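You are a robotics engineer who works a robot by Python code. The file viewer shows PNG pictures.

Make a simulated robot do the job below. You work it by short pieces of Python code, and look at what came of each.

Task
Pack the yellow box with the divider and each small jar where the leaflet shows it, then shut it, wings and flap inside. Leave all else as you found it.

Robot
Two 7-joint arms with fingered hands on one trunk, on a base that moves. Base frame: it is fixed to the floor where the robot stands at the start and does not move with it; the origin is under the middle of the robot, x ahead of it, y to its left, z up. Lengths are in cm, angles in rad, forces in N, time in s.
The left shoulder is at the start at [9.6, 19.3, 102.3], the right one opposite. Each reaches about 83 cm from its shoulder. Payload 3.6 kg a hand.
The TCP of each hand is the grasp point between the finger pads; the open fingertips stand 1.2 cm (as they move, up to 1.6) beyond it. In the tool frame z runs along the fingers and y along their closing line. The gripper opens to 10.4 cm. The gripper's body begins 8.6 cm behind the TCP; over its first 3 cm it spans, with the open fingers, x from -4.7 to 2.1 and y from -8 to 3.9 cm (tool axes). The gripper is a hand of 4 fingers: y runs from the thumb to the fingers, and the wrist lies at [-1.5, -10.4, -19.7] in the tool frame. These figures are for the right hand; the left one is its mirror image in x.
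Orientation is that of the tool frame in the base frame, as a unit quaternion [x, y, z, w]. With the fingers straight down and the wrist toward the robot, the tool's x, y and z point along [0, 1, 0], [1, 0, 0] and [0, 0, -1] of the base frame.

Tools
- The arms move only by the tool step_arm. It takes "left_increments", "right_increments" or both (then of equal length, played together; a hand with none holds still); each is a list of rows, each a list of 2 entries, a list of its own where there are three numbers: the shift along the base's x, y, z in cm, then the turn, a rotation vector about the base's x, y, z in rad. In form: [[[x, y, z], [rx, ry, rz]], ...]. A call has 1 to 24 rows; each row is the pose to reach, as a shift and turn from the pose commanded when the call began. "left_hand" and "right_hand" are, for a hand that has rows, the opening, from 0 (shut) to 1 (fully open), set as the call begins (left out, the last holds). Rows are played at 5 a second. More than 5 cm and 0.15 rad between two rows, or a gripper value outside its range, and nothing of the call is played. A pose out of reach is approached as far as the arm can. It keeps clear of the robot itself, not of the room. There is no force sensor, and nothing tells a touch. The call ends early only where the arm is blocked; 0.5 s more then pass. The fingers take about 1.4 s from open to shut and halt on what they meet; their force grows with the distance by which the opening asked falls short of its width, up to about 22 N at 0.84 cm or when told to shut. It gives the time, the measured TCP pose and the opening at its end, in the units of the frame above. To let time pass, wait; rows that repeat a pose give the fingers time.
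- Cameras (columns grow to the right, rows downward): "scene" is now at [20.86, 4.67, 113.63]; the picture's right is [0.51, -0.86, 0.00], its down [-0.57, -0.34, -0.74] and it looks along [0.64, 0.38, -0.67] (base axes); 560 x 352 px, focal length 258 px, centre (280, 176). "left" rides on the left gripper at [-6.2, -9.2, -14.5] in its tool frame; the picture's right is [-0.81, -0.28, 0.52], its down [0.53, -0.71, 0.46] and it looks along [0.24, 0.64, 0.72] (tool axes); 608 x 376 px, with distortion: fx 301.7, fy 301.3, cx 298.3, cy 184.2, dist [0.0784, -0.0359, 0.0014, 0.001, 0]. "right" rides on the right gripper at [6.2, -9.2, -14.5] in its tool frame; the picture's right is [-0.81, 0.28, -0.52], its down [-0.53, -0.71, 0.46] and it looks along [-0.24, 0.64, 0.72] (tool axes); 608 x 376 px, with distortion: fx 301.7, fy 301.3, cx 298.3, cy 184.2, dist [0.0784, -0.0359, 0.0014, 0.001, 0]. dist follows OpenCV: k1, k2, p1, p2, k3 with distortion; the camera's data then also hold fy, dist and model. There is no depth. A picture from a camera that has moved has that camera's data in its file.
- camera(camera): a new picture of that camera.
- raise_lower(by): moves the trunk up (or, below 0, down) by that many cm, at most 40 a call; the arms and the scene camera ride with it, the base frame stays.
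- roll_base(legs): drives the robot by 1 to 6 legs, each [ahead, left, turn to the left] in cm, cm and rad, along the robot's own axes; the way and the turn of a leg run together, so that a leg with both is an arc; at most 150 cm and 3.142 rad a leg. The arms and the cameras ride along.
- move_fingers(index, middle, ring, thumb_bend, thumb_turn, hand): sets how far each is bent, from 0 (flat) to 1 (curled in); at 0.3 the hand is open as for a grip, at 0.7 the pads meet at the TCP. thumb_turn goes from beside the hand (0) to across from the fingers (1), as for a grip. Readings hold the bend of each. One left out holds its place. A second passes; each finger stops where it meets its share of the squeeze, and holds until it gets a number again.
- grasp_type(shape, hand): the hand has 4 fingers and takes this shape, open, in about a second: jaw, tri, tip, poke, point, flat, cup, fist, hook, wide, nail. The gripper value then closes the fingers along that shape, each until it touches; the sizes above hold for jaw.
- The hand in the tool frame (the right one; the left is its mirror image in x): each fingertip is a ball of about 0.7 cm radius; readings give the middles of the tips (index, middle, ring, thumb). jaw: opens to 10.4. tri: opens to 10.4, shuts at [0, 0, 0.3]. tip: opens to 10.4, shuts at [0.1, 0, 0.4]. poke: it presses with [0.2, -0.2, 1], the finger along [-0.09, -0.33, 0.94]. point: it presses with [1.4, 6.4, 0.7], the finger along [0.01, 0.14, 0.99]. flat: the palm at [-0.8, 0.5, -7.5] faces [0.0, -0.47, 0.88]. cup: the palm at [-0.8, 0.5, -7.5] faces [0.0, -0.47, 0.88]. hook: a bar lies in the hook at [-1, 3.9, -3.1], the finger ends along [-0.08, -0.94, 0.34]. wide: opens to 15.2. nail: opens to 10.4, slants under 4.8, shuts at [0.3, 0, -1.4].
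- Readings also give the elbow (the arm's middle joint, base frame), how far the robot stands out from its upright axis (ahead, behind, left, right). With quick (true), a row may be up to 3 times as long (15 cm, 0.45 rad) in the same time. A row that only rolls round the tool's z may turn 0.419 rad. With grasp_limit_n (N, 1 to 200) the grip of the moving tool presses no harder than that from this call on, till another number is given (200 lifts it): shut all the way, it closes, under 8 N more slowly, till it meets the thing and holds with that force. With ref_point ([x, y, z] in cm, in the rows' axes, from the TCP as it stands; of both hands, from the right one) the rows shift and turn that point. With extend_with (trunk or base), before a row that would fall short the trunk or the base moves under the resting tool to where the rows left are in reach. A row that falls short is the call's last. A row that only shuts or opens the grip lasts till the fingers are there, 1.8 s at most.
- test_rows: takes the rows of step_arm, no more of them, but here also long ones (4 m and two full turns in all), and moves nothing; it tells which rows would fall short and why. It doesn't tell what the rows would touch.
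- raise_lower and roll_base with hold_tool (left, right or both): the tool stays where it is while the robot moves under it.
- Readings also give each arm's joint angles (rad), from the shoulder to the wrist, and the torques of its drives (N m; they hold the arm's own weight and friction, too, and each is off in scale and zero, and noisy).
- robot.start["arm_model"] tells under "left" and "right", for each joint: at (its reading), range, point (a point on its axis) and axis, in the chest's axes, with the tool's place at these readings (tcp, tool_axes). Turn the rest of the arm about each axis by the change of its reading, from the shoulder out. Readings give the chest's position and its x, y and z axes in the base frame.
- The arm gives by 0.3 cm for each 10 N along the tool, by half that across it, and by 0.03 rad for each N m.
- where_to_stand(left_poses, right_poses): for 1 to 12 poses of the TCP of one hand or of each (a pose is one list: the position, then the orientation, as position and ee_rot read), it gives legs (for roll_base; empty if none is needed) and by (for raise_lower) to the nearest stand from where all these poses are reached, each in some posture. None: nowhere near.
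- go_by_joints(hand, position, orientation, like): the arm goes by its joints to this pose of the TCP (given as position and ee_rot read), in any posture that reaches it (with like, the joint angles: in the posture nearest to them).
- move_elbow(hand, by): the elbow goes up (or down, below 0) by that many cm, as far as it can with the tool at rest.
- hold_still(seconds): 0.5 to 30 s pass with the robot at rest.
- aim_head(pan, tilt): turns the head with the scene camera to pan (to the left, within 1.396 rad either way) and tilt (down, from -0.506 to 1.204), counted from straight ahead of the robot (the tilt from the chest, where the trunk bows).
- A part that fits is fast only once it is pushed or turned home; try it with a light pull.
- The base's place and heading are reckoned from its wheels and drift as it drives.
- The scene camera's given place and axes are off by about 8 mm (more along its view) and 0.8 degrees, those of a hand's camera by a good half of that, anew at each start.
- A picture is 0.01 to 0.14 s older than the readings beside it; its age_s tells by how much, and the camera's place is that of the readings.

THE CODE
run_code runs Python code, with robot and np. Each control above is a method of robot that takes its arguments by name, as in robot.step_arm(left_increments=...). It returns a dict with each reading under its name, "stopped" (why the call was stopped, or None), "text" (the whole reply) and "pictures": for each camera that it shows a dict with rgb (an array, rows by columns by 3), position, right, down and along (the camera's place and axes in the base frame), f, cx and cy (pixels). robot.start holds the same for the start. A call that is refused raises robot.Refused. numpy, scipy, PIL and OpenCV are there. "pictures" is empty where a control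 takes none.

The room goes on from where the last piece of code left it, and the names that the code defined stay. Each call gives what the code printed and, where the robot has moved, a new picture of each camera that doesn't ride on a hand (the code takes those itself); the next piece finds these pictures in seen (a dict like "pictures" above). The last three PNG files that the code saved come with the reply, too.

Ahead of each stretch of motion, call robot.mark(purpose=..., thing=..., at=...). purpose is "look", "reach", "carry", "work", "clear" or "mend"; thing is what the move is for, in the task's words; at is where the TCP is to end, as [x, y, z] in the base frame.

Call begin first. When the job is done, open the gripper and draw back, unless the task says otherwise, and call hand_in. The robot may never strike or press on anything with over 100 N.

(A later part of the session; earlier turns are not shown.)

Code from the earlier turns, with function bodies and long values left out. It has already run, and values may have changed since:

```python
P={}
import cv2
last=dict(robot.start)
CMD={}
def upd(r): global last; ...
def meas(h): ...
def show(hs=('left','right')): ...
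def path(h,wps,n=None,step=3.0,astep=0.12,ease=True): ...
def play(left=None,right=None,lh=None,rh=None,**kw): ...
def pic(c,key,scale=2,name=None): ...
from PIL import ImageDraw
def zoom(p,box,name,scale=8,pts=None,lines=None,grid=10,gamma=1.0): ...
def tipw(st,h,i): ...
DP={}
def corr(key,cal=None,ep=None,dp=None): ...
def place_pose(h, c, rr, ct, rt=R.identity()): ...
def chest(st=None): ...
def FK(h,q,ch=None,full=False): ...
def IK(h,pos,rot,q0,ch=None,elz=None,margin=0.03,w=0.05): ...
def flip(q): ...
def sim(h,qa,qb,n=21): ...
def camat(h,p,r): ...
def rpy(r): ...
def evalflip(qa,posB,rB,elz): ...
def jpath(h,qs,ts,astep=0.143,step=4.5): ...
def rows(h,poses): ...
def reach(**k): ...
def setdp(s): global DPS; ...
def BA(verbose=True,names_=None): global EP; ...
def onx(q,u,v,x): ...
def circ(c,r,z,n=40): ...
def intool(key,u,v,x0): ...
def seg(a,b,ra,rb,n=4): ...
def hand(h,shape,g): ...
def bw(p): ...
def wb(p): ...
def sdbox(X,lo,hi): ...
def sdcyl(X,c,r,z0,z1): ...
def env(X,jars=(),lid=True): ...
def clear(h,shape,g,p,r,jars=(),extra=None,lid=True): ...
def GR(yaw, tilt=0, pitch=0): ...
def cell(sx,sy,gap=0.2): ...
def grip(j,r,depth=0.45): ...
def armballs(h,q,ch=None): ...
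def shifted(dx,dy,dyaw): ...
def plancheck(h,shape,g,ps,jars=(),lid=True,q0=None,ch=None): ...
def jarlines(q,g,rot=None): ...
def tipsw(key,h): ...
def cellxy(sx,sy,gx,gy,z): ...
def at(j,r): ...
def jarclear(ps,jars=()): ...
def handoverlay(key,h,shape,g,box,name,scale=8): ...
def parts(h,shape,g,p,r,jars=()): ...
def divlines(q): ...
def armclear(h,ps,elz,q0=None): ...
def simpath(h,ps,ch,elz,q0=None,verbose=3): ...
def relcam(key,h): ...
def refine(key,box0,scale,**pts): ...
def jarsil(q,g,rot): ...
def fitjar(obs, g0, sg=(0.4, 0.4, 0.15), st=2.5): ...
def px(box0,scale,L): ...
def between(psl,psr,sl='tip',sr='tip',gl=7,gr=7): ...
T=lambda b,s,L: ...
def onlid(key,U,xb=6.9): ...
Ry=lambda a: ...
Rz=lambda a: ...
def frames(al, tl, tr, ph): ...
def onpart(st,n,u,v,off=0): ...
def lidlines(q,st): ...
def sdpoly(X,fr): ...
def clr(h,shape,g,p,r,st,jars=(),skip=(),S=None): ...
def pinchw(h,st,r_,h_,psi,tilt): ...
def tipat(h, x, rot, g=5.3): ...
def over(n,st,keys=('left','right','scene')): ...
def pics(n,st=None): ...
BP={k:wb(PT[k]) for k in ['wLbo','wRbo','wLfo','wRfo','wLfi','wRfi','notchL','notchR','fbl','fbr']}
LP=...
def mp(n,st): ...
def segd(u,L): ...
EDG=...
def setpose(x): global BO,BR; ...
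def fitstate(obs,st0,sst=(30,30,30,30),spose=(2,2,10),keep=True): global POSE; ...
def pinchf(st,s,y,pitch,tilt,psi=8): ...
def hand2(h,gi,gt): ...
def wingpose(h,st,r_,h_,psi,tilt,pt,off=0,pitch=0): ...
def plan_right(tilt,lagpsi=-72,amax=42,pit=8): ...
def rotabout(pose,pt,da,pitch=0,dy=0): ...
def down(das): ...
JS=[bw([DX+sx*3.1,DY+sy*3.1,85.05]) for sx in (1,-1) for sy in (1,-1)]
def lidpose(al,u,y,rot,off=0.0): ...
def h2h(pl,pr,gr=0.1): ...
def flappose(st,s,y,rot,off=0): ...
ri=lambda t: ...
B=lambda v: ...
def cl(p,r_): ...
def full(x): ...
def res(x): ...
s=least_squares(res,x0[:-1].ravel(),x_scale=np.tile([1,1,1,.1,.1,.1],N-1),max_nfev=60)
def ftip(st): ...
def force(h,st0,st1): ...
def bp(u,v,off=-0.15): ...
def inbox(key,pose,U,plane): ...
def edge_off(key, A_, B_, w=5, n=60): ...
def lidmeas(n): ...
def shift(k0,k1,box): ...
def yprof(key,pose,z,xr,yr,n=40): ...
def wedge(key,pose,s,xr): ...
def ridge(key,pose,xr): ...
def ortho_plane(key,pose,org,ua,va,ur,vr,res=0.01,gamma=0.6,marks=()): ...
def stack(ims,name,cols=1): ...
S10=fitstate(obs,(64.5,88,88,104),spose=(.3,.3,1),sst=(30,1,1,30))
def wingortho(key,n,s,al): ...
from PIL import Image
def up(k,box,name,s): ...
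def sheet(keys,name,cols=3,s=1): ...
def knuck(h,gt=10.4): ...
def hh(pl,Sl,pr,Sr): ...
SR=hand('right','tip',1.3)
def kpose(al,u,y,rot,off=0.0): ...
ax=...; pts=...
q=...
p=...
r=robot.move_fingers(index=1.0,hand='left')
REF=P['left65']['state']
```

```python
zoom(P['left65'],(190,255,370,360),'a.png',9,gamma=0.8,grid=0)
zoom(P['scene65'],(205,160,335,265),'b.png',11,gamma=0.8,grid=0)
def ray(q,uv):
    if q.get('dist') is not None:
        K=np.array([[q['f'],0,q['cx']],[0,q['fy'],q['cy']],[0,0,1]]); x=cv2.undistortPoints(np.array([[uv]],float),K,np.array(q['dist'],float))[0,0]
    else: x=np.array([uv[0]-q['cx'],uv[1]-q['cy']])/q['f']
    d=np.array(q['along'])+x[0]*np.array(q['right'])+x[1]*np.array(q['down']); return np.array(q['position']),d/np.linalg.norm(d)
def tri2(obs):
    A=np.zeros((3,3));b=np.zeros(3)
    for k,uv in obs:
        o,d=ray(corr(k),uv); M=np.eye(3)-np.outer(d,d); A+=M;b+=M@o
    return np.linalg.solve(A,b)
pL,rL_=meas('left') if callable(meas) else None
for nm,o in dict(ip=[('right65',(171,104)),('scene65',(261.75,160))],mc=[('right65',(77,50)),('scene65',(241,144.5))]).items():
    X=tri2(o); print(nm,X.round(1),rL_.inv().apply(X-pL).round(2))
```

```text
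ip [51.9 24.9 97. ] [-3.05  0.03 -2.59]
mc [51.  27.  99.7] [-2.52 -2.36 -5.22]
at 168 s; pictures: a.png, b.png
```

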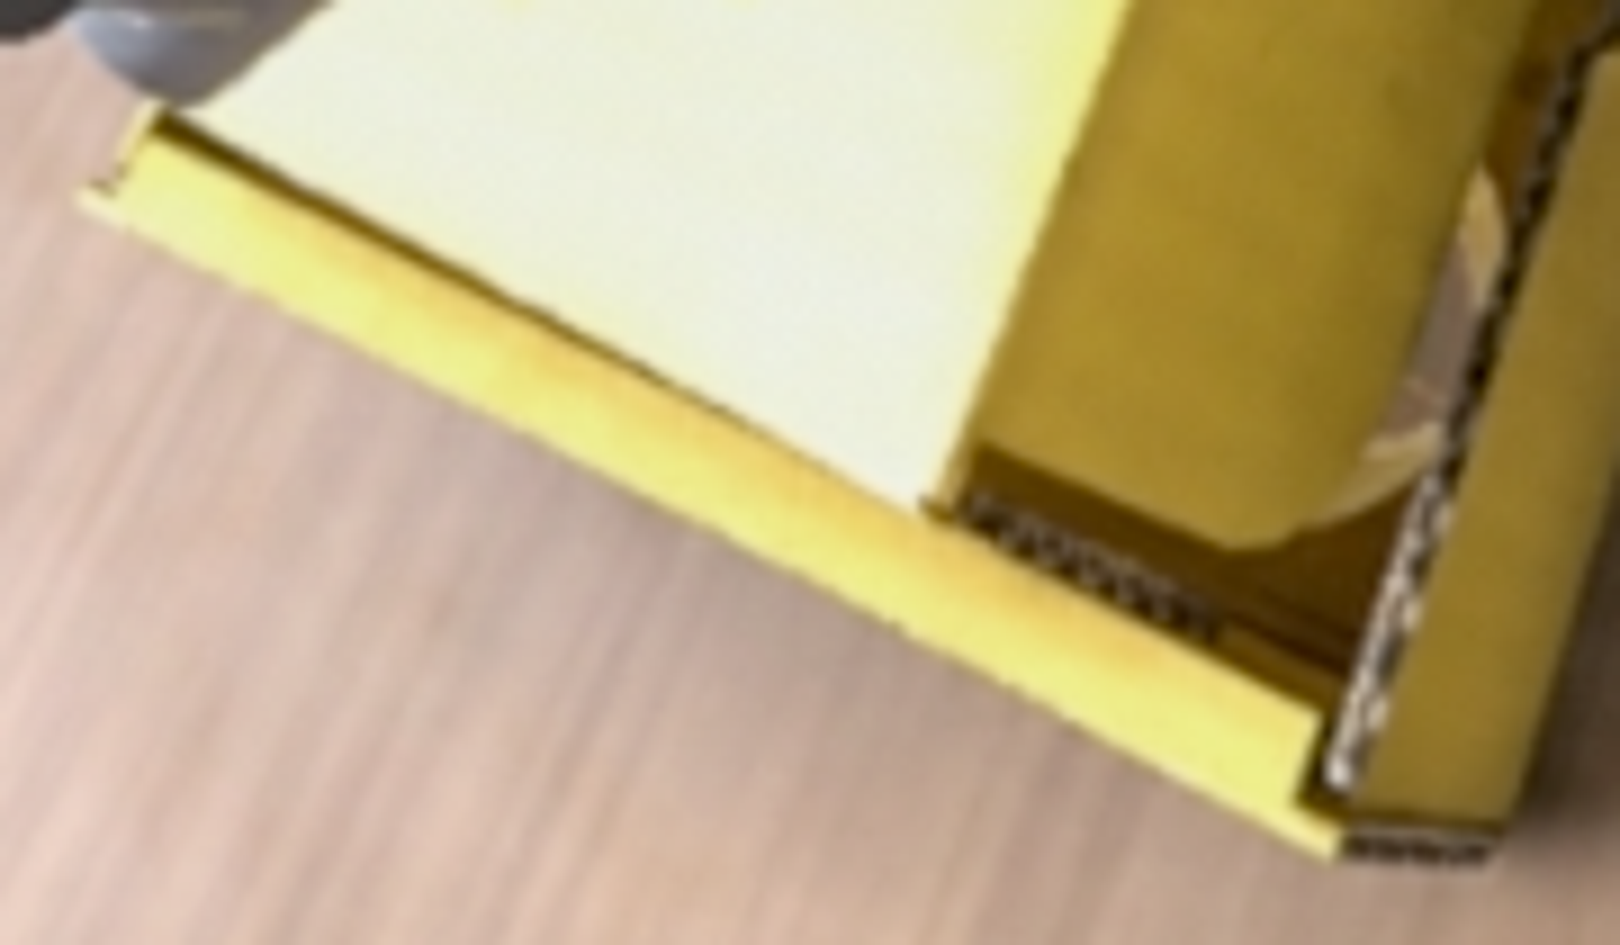

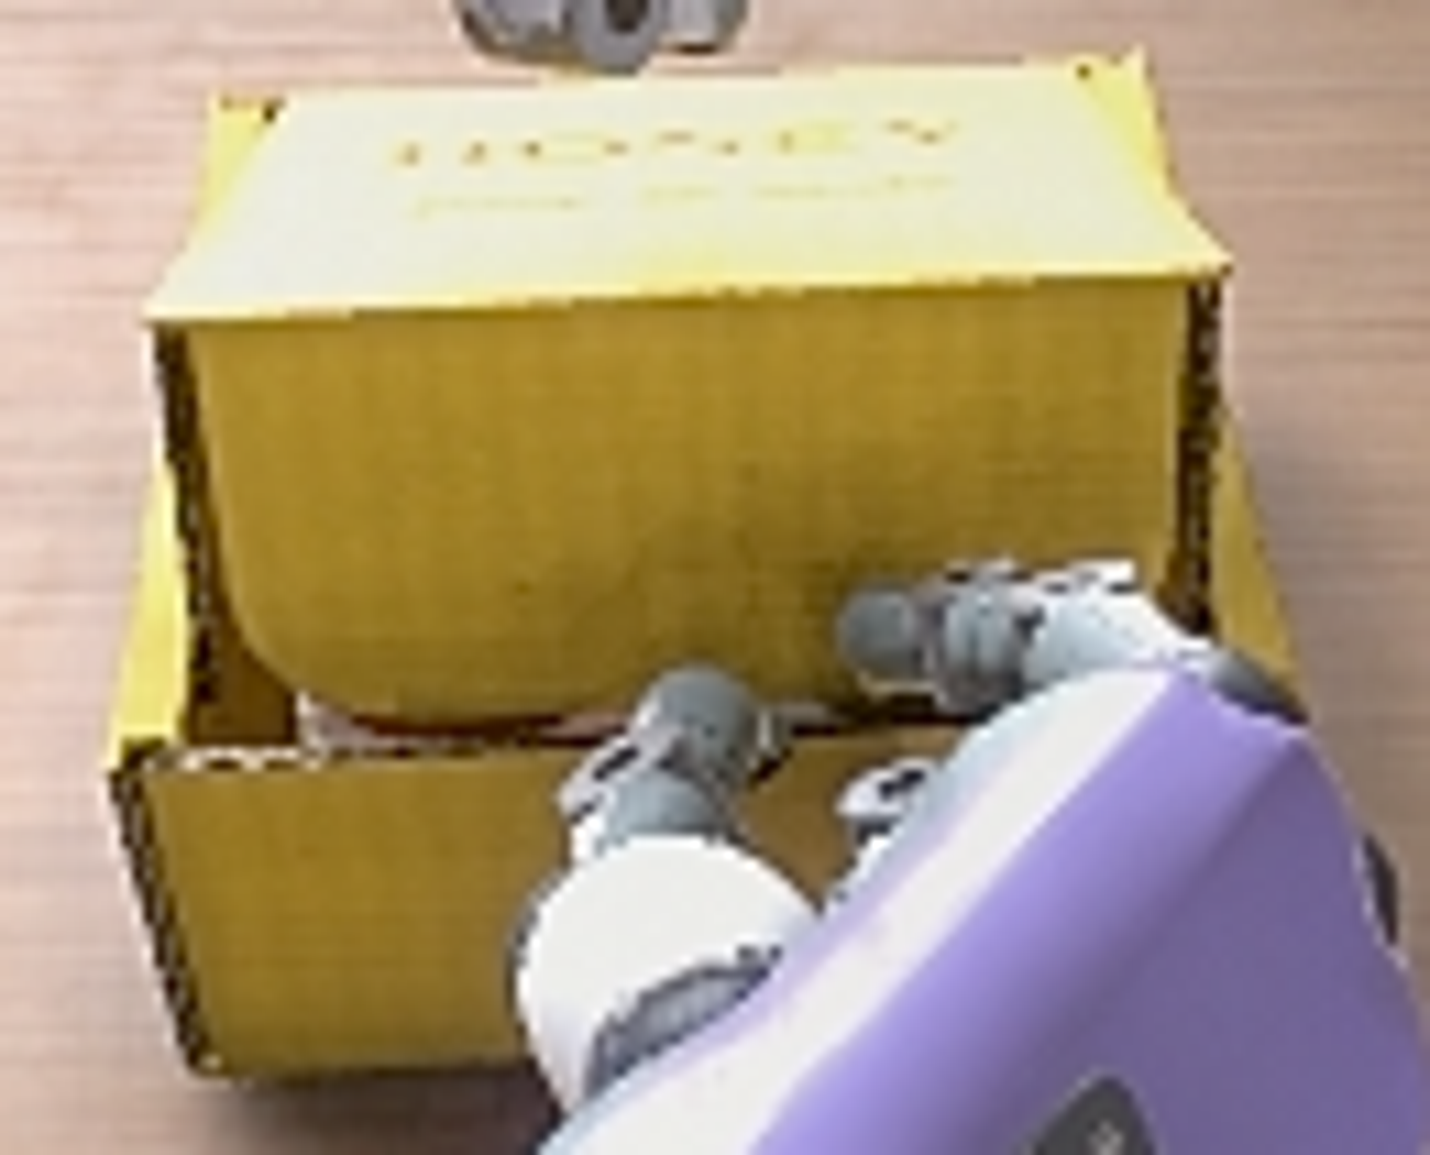

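```python
SK=knuck('left',10.4)
SK[34:44]=np.array(seg((-2.02,1.93,-1.79),(-2.1,0.1,-2.35),.78,1.05,3)+seg((-2.1,0.1,-2.35),(-1.6,-2.0,-5.2),1.0,1.2,4)+seg((-1.6,-2.0,-5.2),(-0.8,-3.0,-7.5),1.5,1.7,3))
KN=np.array([-2.1,0.1,-2.35]); rK=GR(-42,10,7)
K0,i=kpose(64.4,11.7,0.0,rK); print(K0[0].round(2),i,hh(K0,SK,CMD['right'],SR),clr('left','tip',10,*K0,S10,JS,skip=[('lid',range(34,38)),('flap',range(34,38))],S=SK))
pl=path('left',[(K0[0]+[0,0,1.0],rK)],n=4)+[(K0[0]+[0,0,d],rK) for d in (0.5,0.1,-0.25,-0.55,-0.8)]
print(reach(left=pl))
robot.mark(purpose='work',thing='lid of the yellow box',at=(K0[0]+[0,0,-0.8]).round(1).tolist())
play(left=pl); show(['left','right']); pics(66); print(lidmeas(66)); print('F',force('left',REF,P['left66']['state']))
up('right66',(0,0,608,376),'v_right.png',2); up('scene66',(140,60,420,280),'v_scene.png',4); up('left66',(0,0,608,376),'v_left.png',2)
```

```text
[55.46 25.97 89.57] 36 (4.4, 36, 0) [(0.78, 'lid', 38), (1.08, 'flap', 38), (3.43, 'wL', 24)]
every row is in reach
left fingertips at the last pose, as now bent (base frame): [[55.7, 26.2, 94.2], [56.7, 27.6, 94.1], [57.6, 28.8, 94.3], [55.9, 23.3, 90.7]]
True
t 170.0 stopped None
left [55.48 25.92 89.54] rpy [-10.18   6.55 -41.99] cmd [55.46 25.97 88.77] gap 9.58 fist elbow [38.35, 60.29, 112.84] 
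   q [-0.492, 2.45, 1.253, 1.913, 1.78, -0.887, 0.527] tips [[-0.66, -0.42, -5.78], [0.94, -0.73, -5.77], [2.44, -0.95, -6.32], [-1.96, 1.97, -2.04]]
right [50.18 23.03 87.61] rpy [ 59.27 -12.11 -68.42] cmd [50.43 23.04 87.59] gap 1.26 tip elbow [26.4, 7.57, 73.66] 
   q [0.972, -0.03, -1.126, 2.332, -1.157, -1.974, 1.785] tips [[-0.07, 1.34, 0.46], [-0.86, -0.43, -4.76], [-2.48, -0.68, -5.45], [-0.02, -1.41, 0.29]]
{'lid': -1.56, 'bottom': -0.25, 'hinge': -0.4}
F [ 2.7 -0.4 10. ]
at 170 s; pictures: scene, v_right.png, v_scene.png, v_left.png
```

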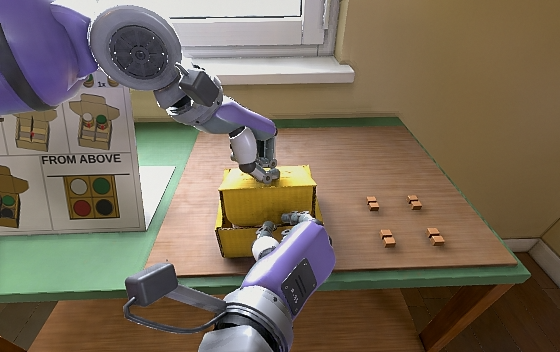

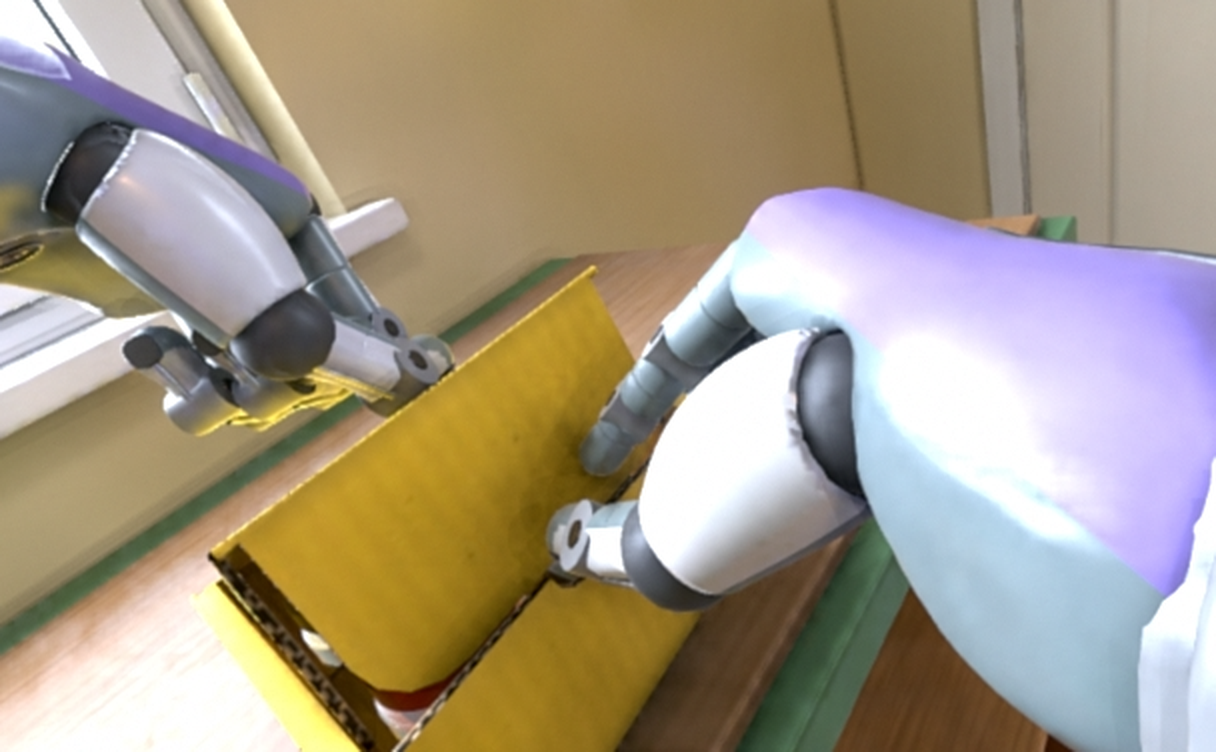

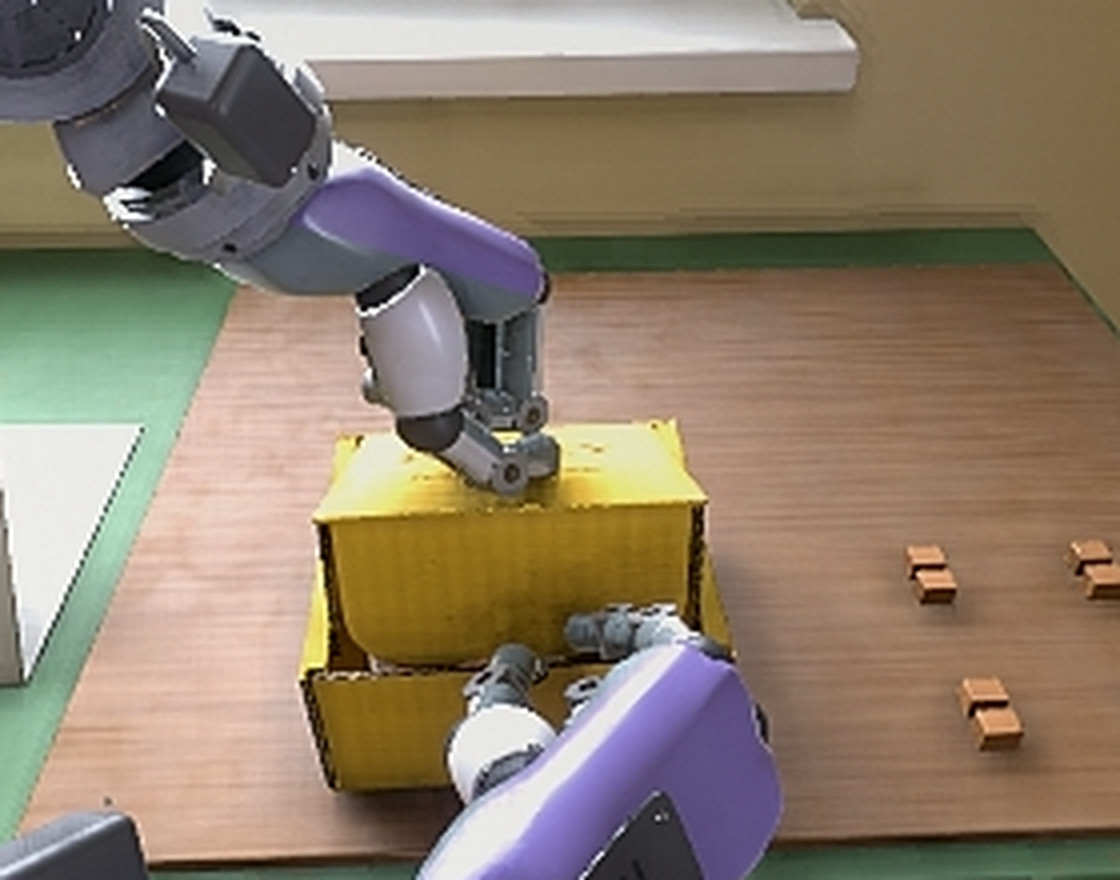

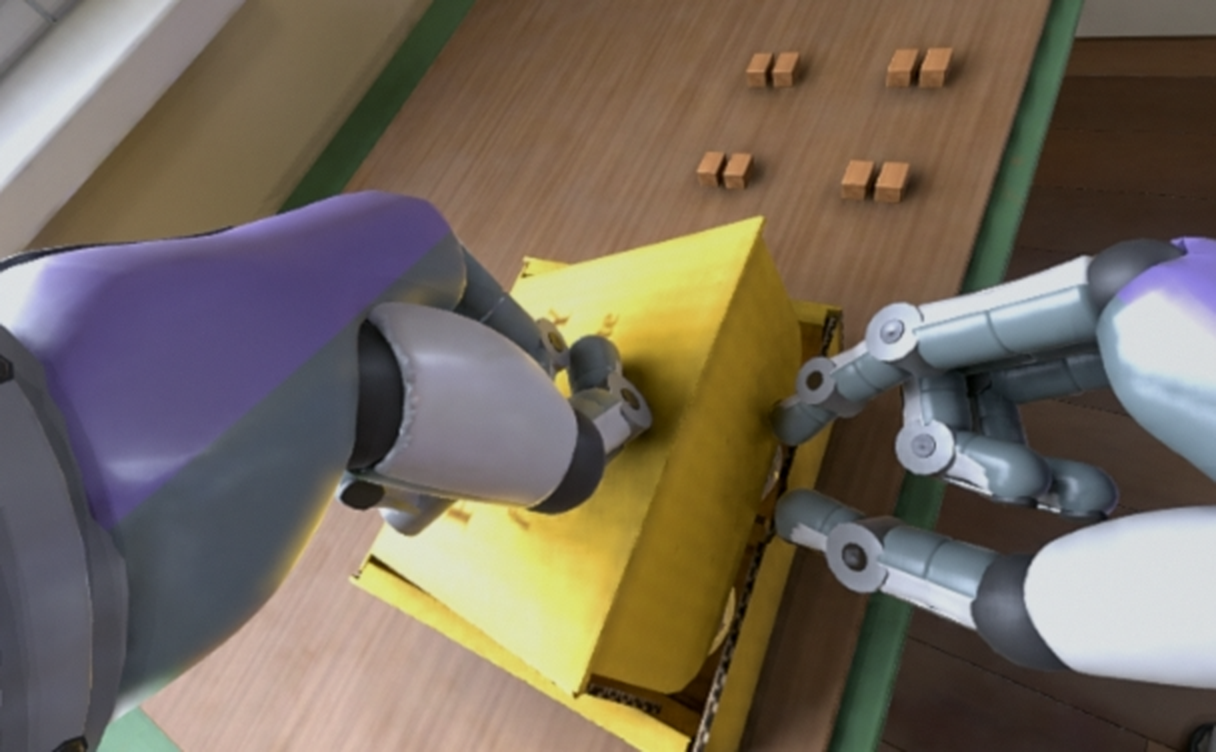

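```python
for n in range(57,67):
    s=P['left%d'%n]['state']; print(n,s['time_s'],s['left_position'],s['left_joint torques'],s['chest position'],s['chest axes'][0])
for n in range(57,67):
    try: print(n,'lid corner L',shift('right62','right%d'%n,(95,268,135,290)),'lid corner R',shift('right62','right%d'%n,(270,128,305,155)),'rim',shift('right62','right%d'%n,(92,292,118,325)),'rim2',shift('right62','right%d'%n,(255,295,290,330)),'bg',shift('right62','right%d'%n,(400,10,560,90)))
    except Exception as e: print(n,'x')
s=P['left66']['state']; q=np.array(s['left_joint angles']); p,r_,pts,ax=FK('left',q,None,True); print(np.round([np.cross((p-pts[k])/100,[0,0,10])@ax[k] for k in range(7)],2))
```

```text
Traceback (most recent call last):
  File "code168", line 2, in <module>
    s=P['left%d'%n]['state']; print(n,s['time_s'],s['left_position'],s['left_joint torques'],s['chest position'],s['chest axes'][0])
                                      ~^^^^^^^^^^
KeyError: 'time_s'
at 170 s; pictures: none, as the robot has not moved
```

```python
print(P['left66']['state'].keys())
for n in range(57,67):
    s=P['left%d'%n]['state']; print(n,s['left_position'],s['left_joint torques'],s.get('chest position'),s.get('chest axes',[0])[0])
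for n in range(58,67):
    try: print(n,'lid corner L',shift('right62','right%d'%n,(102,272,135,290)),'lid corner R',shift('right62','right%d'%n,(270,128,305,155)),'rim',shift('right62','right%d'%n,(92,292,118,325)),'rim2',shift('right62','right%d'%n,(255,295,290,330)),'bg',shift('right62','right%d'%n,(400,10,560,90)))
    except Exception as e: print(n,'x')
s=P['left66']['state']; q=np.array(s['left_joint angles']); p,r_,pts,ax=FK('left',q,None,True); print(np.round([np.cross((p-pts[k])/100,[0,0,10])@ax[k] for k in range(7)],2))
```

```text
dict_keys(['left_position', 'left_ee_rot', 'left_finger_gap', 'left_shape', 'left_bend', 'left_fingertips', 'left_joint angles', 'left_joint torques', 'left_elbow', 'right_position', 'right_ee_rot', 'right_finger_gap', 'right_shape', 'right_bend', 'right_fingertips', 'right_joint angles', 'right_joint torques', 'right_elbow', 'robot x, y, heading', 'chest position', 'chest axes', 'head pan, tilt'])
57 [61.52, 26.98, 95.12] [11.86, 3.09, 7.67, -0.58, -0.17, 0.32, 0.09] [13.07, 23.22, 103.98] [0.8039, -0.0012, -0.5948]
58 [60.66, 26.81, 94.4] [12.49, 3.01, 8.03, -1.81, -0.51, 0.39, 0.2] [13.02, 23.23, 103.98] [0.8042, -0.0012, -0.5944]
59 [58.46, 27.04, 92.1] [6.34, 4.96, 2.37, 1.59, 0.23, -0.38, -0.22] [13.08, 23.22, 103.9] [0.8042, -0.0013, -0.5943]
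60 [58.5, 26.81, 91.94] [4.36, 5.7, 1.32, 2.57, 0.34, -0.77, -0.27] [13.07, 23.21, 103.89] [0.8043, -0.0013, -0.5943]
61 [58.44, 27.01, 91.51] [7.01, 4.5, 3.83, 1.86, 0.17, -0.15, -0.12] [13.11, 23.22, 103.89] [0.8041, -0.0013, -0.5945]
62 [58.44, 27.01, 91.51] [7.01, 4.5, 3.83, 1.86, 0.17, -0.15, -0.12] [13.11, 23.22, 103.89] [0.8041, -0.0013, -0.5945]
63 [53.33, 27.03, 93.93] [12.36, 2.72, 7.95, -1.45, -0.18, 0.53, 0.23] [13.19, 23.15, 103.76] [0.8027, -0.0012, -0.5964]
64 [53.33, 27.03, 93.92] [12.45, 3.09, 7.86, -1.25, -0.21, 0.55, 0.2] [13.19, 23.15, 103.76] [0.8026, -0.0012, -0.5965]
65 [53.33, 27.03, 93.93] [12.56, 3.04, 8.15, -1.61, -0.21, 0.5, 0.22] [13.2, 23.15, 103.76] [0.8026, -0.0012, -0.5965]
66 [55.48, 25.92, 89.54] [8.12, 3.86, 4.19, 0.76, -0.14, -0.43, -0.07] [13.15, 23.16, 103.77] [0.8029, -0.0013, -0.5961]
58 x
59 lid corner L [3.34 0.33] lid corner R [ 2.57 -0.71] rim [2.17 0.69] rim2 [-3.94 13.15] bg [2.08 3.23]
60 lid corner L [-0.97  0.07] lid corner R [-0.88  0.02] rim [-0.77  0.1 ] rim2 [-0.93  0.3 ] bg [-0.19  1.62]
61 lid corner L [0.01 0.  ] lid corner R [-0.11  0.08] rim [-0.15 -0.08] rim2 [-0.07  0.16] bg [-0.01 -0.13]
62 lid corner L [ 0. -0.] lid corner R [-0.07  0.08] rim [-0.01  0.08] rim2 [-0.06  0.15] bg [-0.03 -0.06]
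63 lid corner L [-1.28 -1.14] lid corner R [-2.93  0.21] rim [-0.3   0.28] rim2 [0.03 0.55] bg [ 0.07 -0.75]
64 lid corner L [-2.19 -2.11] lid corner R [-3.27 -0.06] rim [-0.09  0.41] rim2 [0.04 0.58] bg [ 0.09 -0.61]
65 lid corner L [-3.08 -2.64] lid corner R [-4.78  0.17] rim [-0.39  0.25] rim2 [0.11 0.47] bg [ 0.09 -0.74]
66 lid corner L [-1.41 -1.93] lid corner R [-2.15 -0.64] rim [-0.48 -0.62] rim2 [-0.44 -0.15] bg [ 0.04 -0.18]
[ 4.09 -0.7   3.75 -1.18  0.12  0.95  0.14]
at 170 s; pictures: none, as the robot has not moved
```

```python
def flange(key,h='left'):
    s=P[key]['state']; ch=(np.array(s['chest position']),np.array(s['chest axes']).T); p,r=FK(h,np.array(s[h+'_joint angles']),ch); return (np.array(s[h+'_position'])-p).round(2)
for n in (58,59,60,61,63,65,66): print(n,flange('left%d'%n))
p0=CMD['left'][0]; pl=[(p0+[0,0,-d],rK) for d in (0.25,0.5,0.75,1.0,1.0)]
play(left=pl); show(['left','right']); pics(67); print(lidmeas(67)); print('F',force('left',REF,P['left67']['state']),P['left67']['state']['left_joint torques'],flange('left67'))
def rsh(n): print(n,'lid corner L',shift('right62','right%d'%n,(102,272,135,290)),'lid corner R',shift('right62','right%d'%n,(270,128,305,155)),'rim',shift('right62','right%d'%n,(92,292,118,325)),'rim2',shift('right62','right%d'%n,(255,295,290,330)),'bg',shift('right62','right%d'%n,(400,10,560,90)))
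try: rsh(67)
except Exception as e: print(e)
up('right67',(0,0,608,376),'v_right.png',2); up('scene67',(140,60,420,280),'v_scene.png',4); up('left67',(0,0,608,376),'v_left.png',2)
```

```text
58 [-0.01 -0.14 -0.03]
59 [-0.24  0.12  0.08]
60 [-0.05  0.03  0.11]
61 [-0.1   0.05  0.02]
63 [-0.13  0.1  -0.07]
65 [-0.14  0.1  -0.06]
66 [-0.15 -0.03 -0.05]
t 171.5 stopped None
left [55.71 25.66 89.31] rpy [-10.66   6.02 -41.97] cmd [55.46 25.97 87.77] gap 9.58 fist elbow [38.55, 59.98, 112.47] 
   q [-0.503, 2.454, 1.25, 1.904, 1.778, -0.871, 0.522] tips [[-0.66, -0.42, -5.78], [0.94, -0.73, -5.77], [2.44, -0.95, -6.32], [-1.96, 1.97, -2.04]]
right [50.2  23.03 87.55] rpy [ 59.27 -12.11 -68.42] cmd [50.43 23.04 87.59] gap 1.26 tip elbow [26.4, 7.57, 73.66] 
   q [0.972, -0.03, -1.126, 2.332, -1.157, -1.974, 1.785] tips [[-0.07, 1.34, 0.46], [-0.86, -0.43, -4.76], [-2.48, -0.68, -5.45], [-0.02, -1.41, 0.29]]
{'lid': -0.79, 'bottom': -0.3, 'hinge': -0.42}
F [ 3.1  1.9 24. ] [2.84, 6.11, -1.02, 2.86, -0.44, -1.64, -0.24] [-0.06 -0.15  0.18]
67 lid corner L [ 0.52 -0.17] lid corner R [-0.07 -0.01] rim [-0.21 -0.4 ] rim2 [-0.69 -0.36] bg [-0.1   0.35]
at 171 s; pictures: scene, v_right.png, v_scene.png, v_left.png
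```

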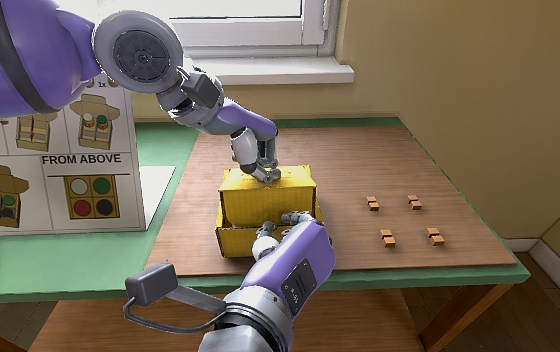

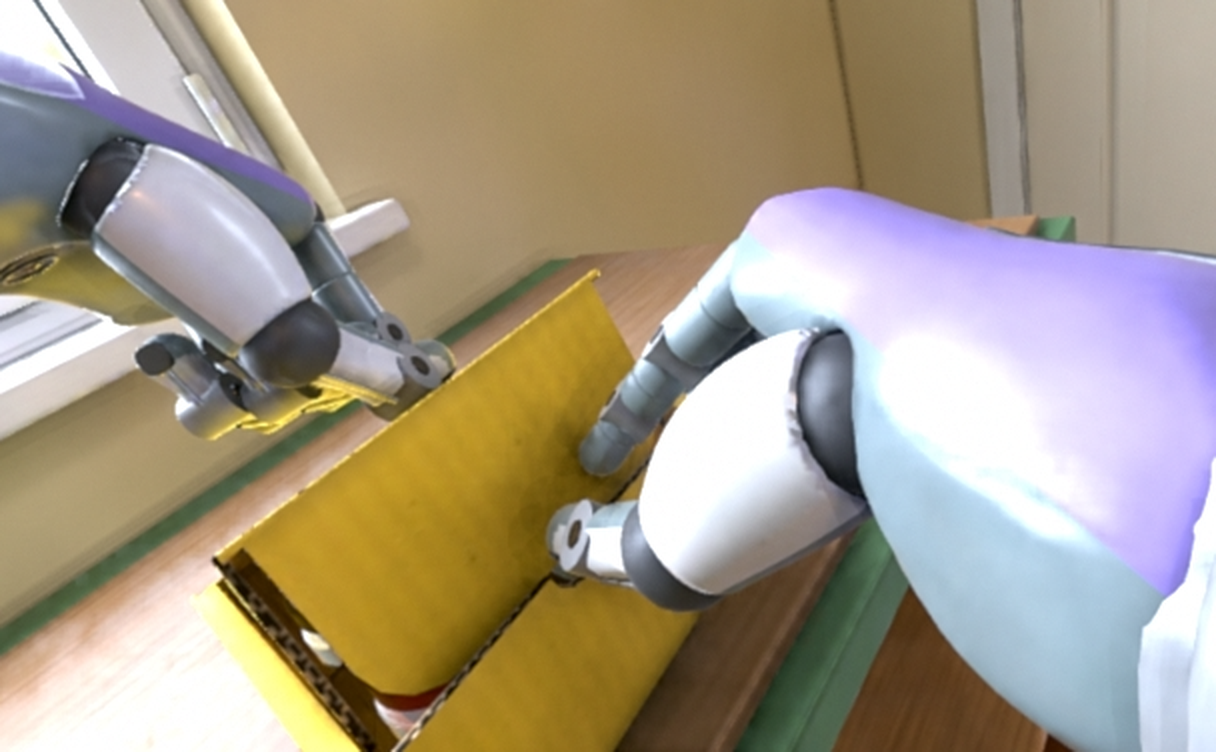

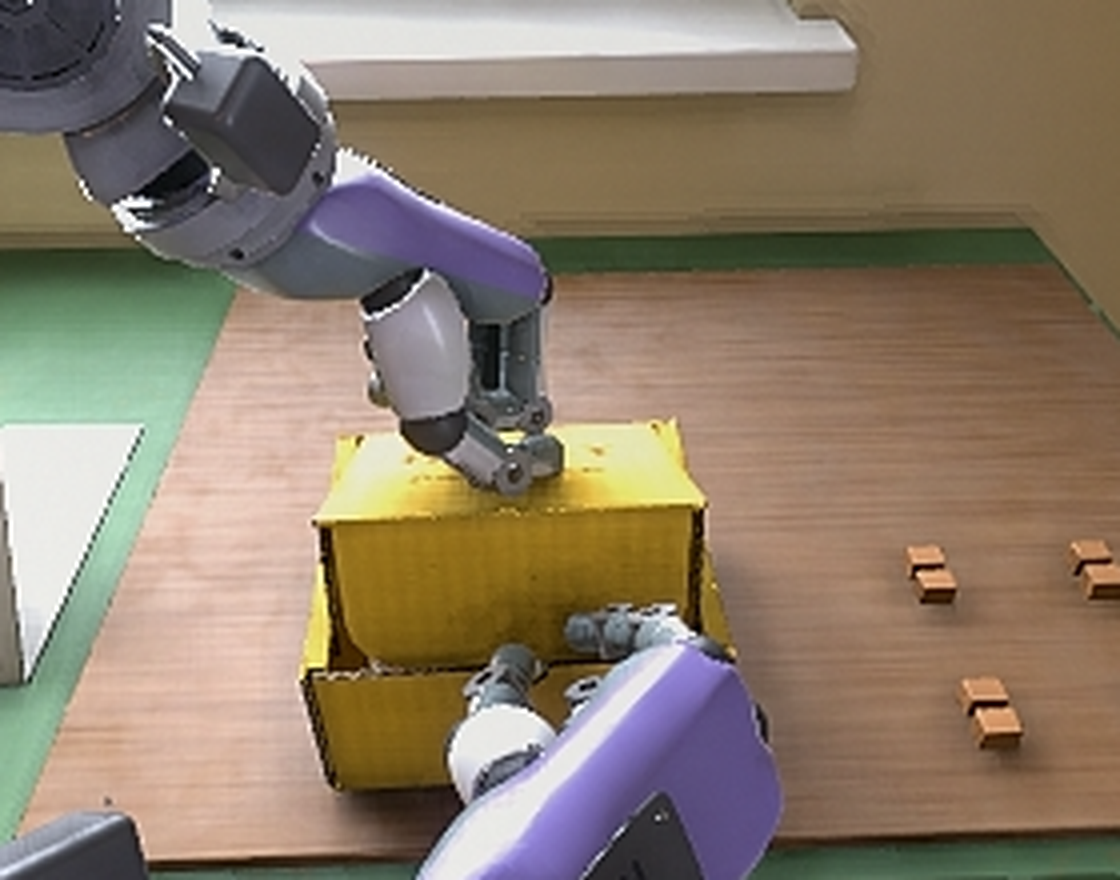

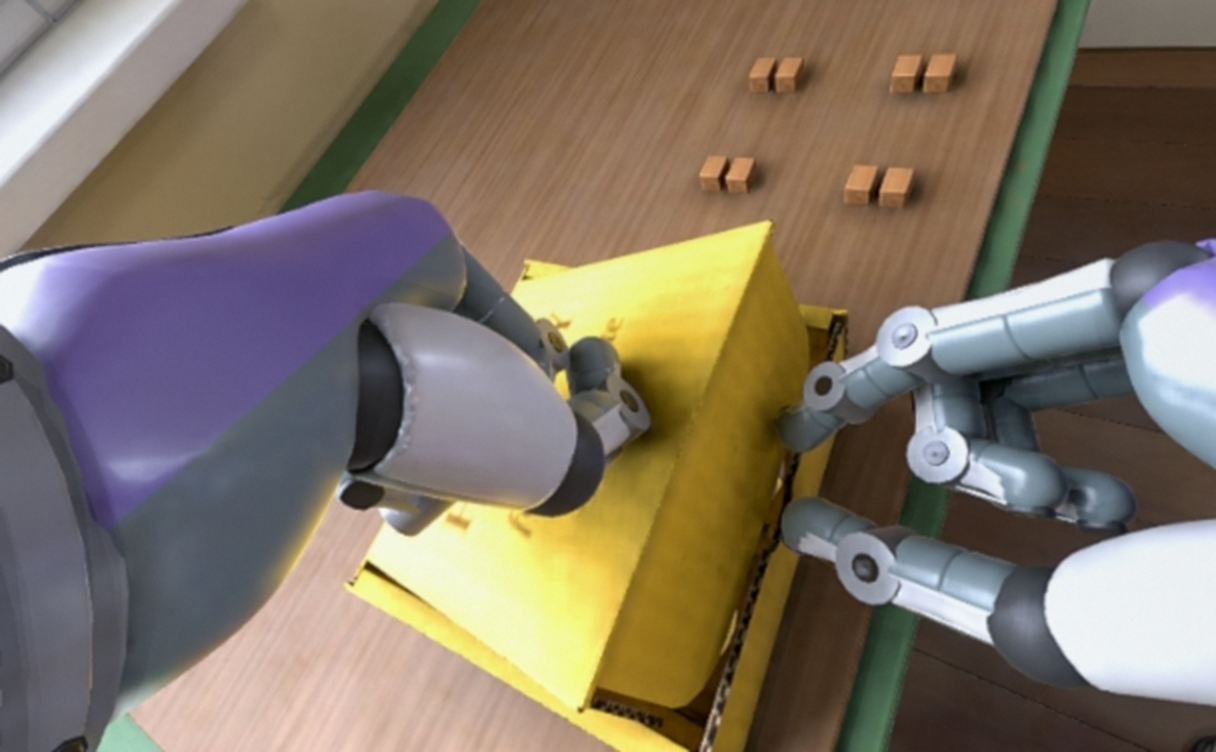

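```python
def avgpic(cam,key,n=12):
    acc=[]
    for i in range(n):
        pic(cam,key); acc.append(P[key]['rgb'].astype(float))
    P[key]=dict(P[key]); P[key]['avg']=np.mean(acc,0); print(key,'std',np.std(acc,0).mean().round(2)); return P[key]['avg']
for c in ('right','left','scene'): avgpic(c,c+'68')
def zf(key,box,name,s,gain=1.0,gamma=1.0,lines=None):
    a=P[key].get('avg',P[key]['rgb']).astype(np.float32)[box[1]:box[3],box[0]:box[2]]
    a=cv2.resize(a,None,fx=s,fy=s,interpolation=cv2.INTER_CUBIC); a=(255*np.clip(a*gain/255,0,1)**gamma).astype(np.uint8); im=Image.fromarray(a); d=ImageDraw.Draw(im)
    for l,c in (lines or []): d.line([((q[0]-box[0])*s,(q[1]-box[1])*s) for q in l],fill=c,width=1)
    im.save(name); return im
zf('right68',(125,295,215,376),'a.png',14,2.6,0.8)
zf('scene68',(208,205,250,240),'b.png',26,2.0,0.8)
zf('left68',(285,330,365,376),'c.png',16,2.2,0.8)
```

```text
right68 std 3.92
left68 std 3.77
scene68 std 0.71
at 171 s; pictures: a.png, b.png, c.png
```

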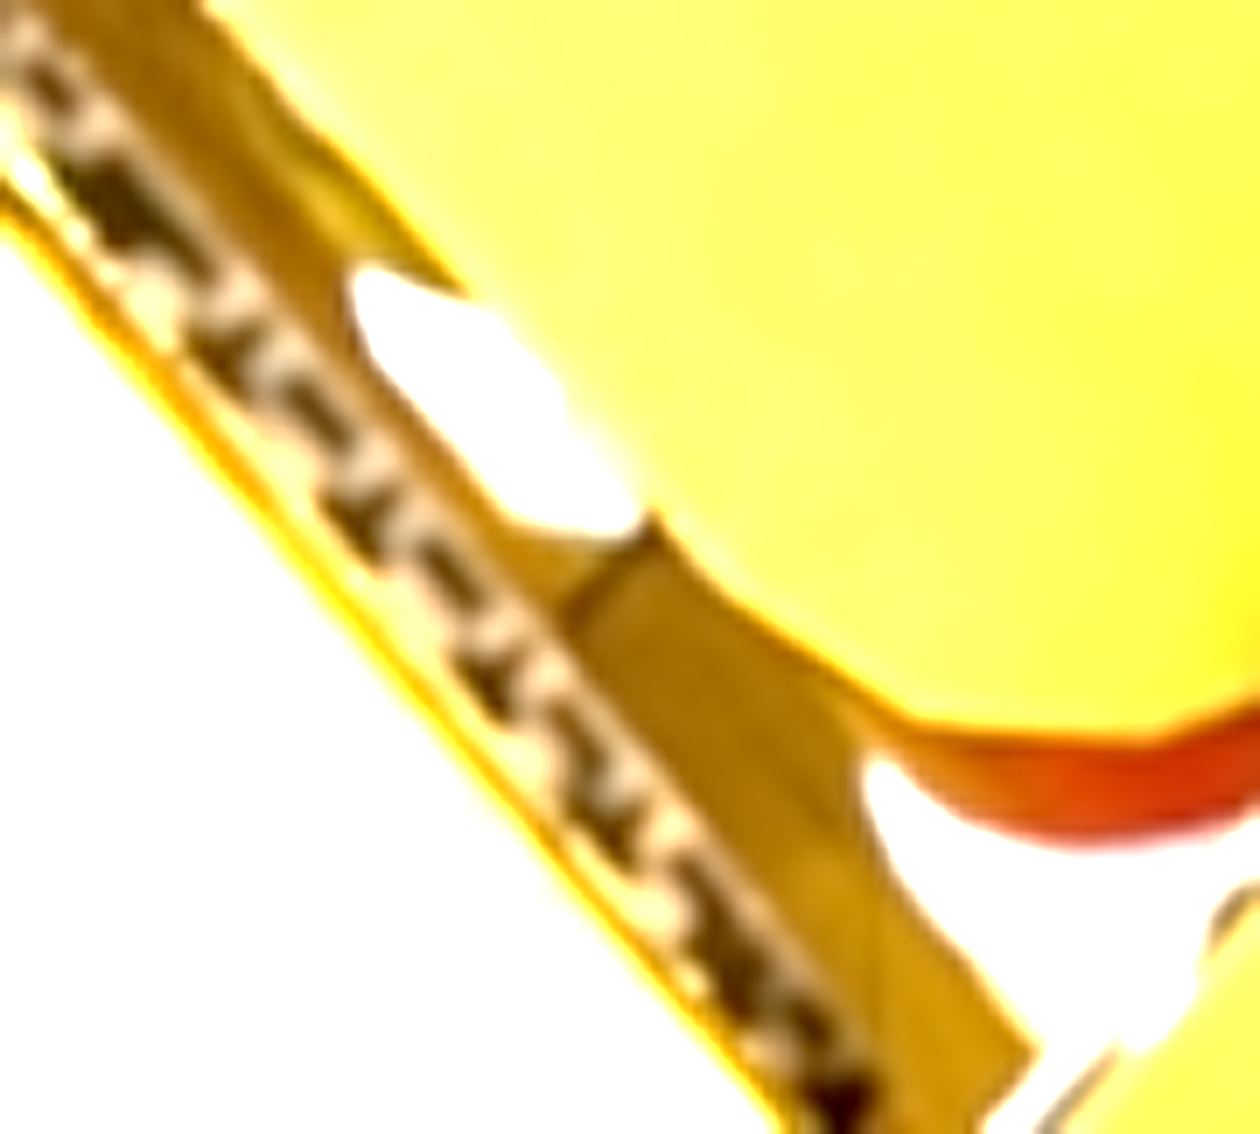

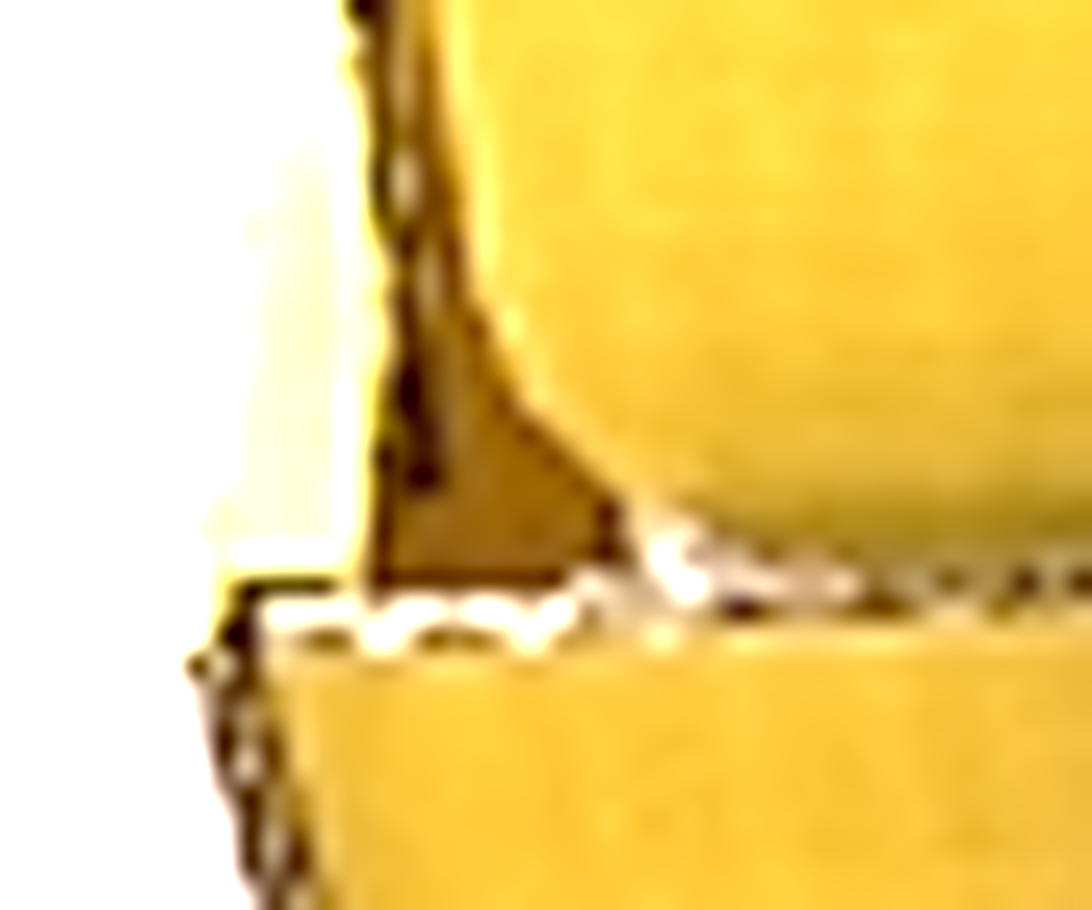

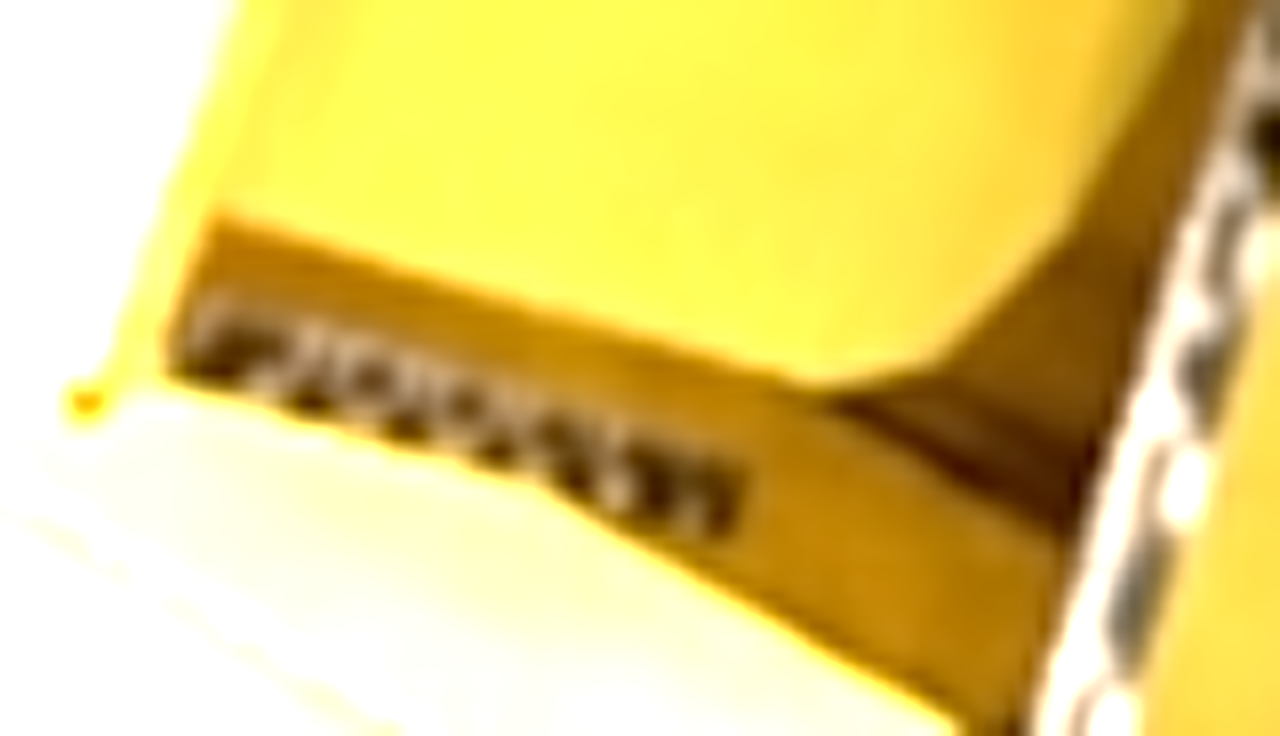

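```python
for c in ('right68','left68','scene68'): print(c,wb(np.array(corr(c)['position'])).round(2))
def hit(key,uv,ax,val):
    o,d=ray(corr(key),uv); a=wb(o); b=wb(o+d)-a; return (a+b*(val-a[ax])/b[ax]).round(2)
Z=lambda x,y:(125+x/14,295+y/14)
print('strip top at wing',hit('right68',Z(565,620),0,0.3),'at flap',hit('right68',Z(650,525),0,0.3))
print('wing front inner edge: top',hit('right68',Z(40,5),0,-4.85),' bottom',hit('right68',Z(880,1060),0,-5.2))
print('wall rim inner edge',hit('right68',Z(0,200),2,86.1),hit('right68',Z(790,1130),2,86.1))
print([k for k in DP if k[-2:] in ('59','60','61')],{k:DP[k].round(2) for k in DP if k[-2:] in ('61',)})
print(EDG.keys())
```

```text
right68 [-19.79   6.63  97.91]
left68 [ -9.88   4.35 105.62]
scene68 [-30.73   0.1  114.86]
strip top at wing [ 0.3   6.31 83.58] at flap [ 0.3   5.82 83.62]
wing front inner edge: top [-4.85  6.34 90.44]  bottom [-5.2   6.56 85.11]
wall rim inner edge [ 2.49  6.81 86.1 ] [-6.23  6.87 86.1 ]
['scene59', 'right59', 'left59', 'scene61', 'right61', 'left61'] {'scene61': array([-0.  ,  0.  ,  0.  , -0.02,  0.  , -0.02]), 'right61': array([ 0.04, -0.08,  0.07,  0.04,  0.02, -0.02]), 'left61': array([-0.08,  0.16,  0.05, -0.05, -0.04,  0.05])}
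dict_keys(['flapT', 'flapS', 'wLT', 'wRT', 'wLO', 'wRO', 'crF', 'crL', 'crR'])
at 171 s; pictures: none, as the robot has not moved
```

```python
P['left65']['avg']=np.mean([P['left%d'%n]['rgb'].astype(float) for n in (63,64,65)],0)
zf('left65',(335,215,395,305),'a.png',16,1.5,0.8)
zf('left68',(345,200,425,330),'b.png',11,1.6,0.8)
print(BP); print(LP)
```

```text
{'wLbo': array([ 7.08,  7.7 , 85.99]), 'wRbo': array([ 7.03, -7.78, 86.01]), 'wLfo': array([-6.82,  7.62, 86.13]), 'wRfo': array([-6.96, -7.68, 86.02]), 'wLfi': array([-6.59,  6.86, 86.02]), 'wRfi': array([-6.51, -6.87, 86.02]), 'notchL': array([-6.86,  1.08, 85.94]), 'notchR': array([-6.86, -1.12, 85.99]), 'fbl': array([-6.92,  7.44, 79.01]), 'fbr': array([-6.92, -7.44, 78.97])}
{'wingL': ('wL', 5.9, 10.6), 'wingR': ('wR', 5.9, 10.6), 'wingLk': ('wL', 5.95, 5.85), 'wingRk': ('wR', 5.95, 5.85), 'rootL': ('wL', 0.1, 12.7), 'rootR': ('wR', 0.1, 12.7), 'lidTL': ('lid', 13.48, 6.5), 'lidTR': ('lid', 13.48, -6.5), 'hingeL': ('lid', 0, 6.5), 'hingeR': ('lid', 0, -6.5)}
at 171 s; pictures: a.png, b.png
```

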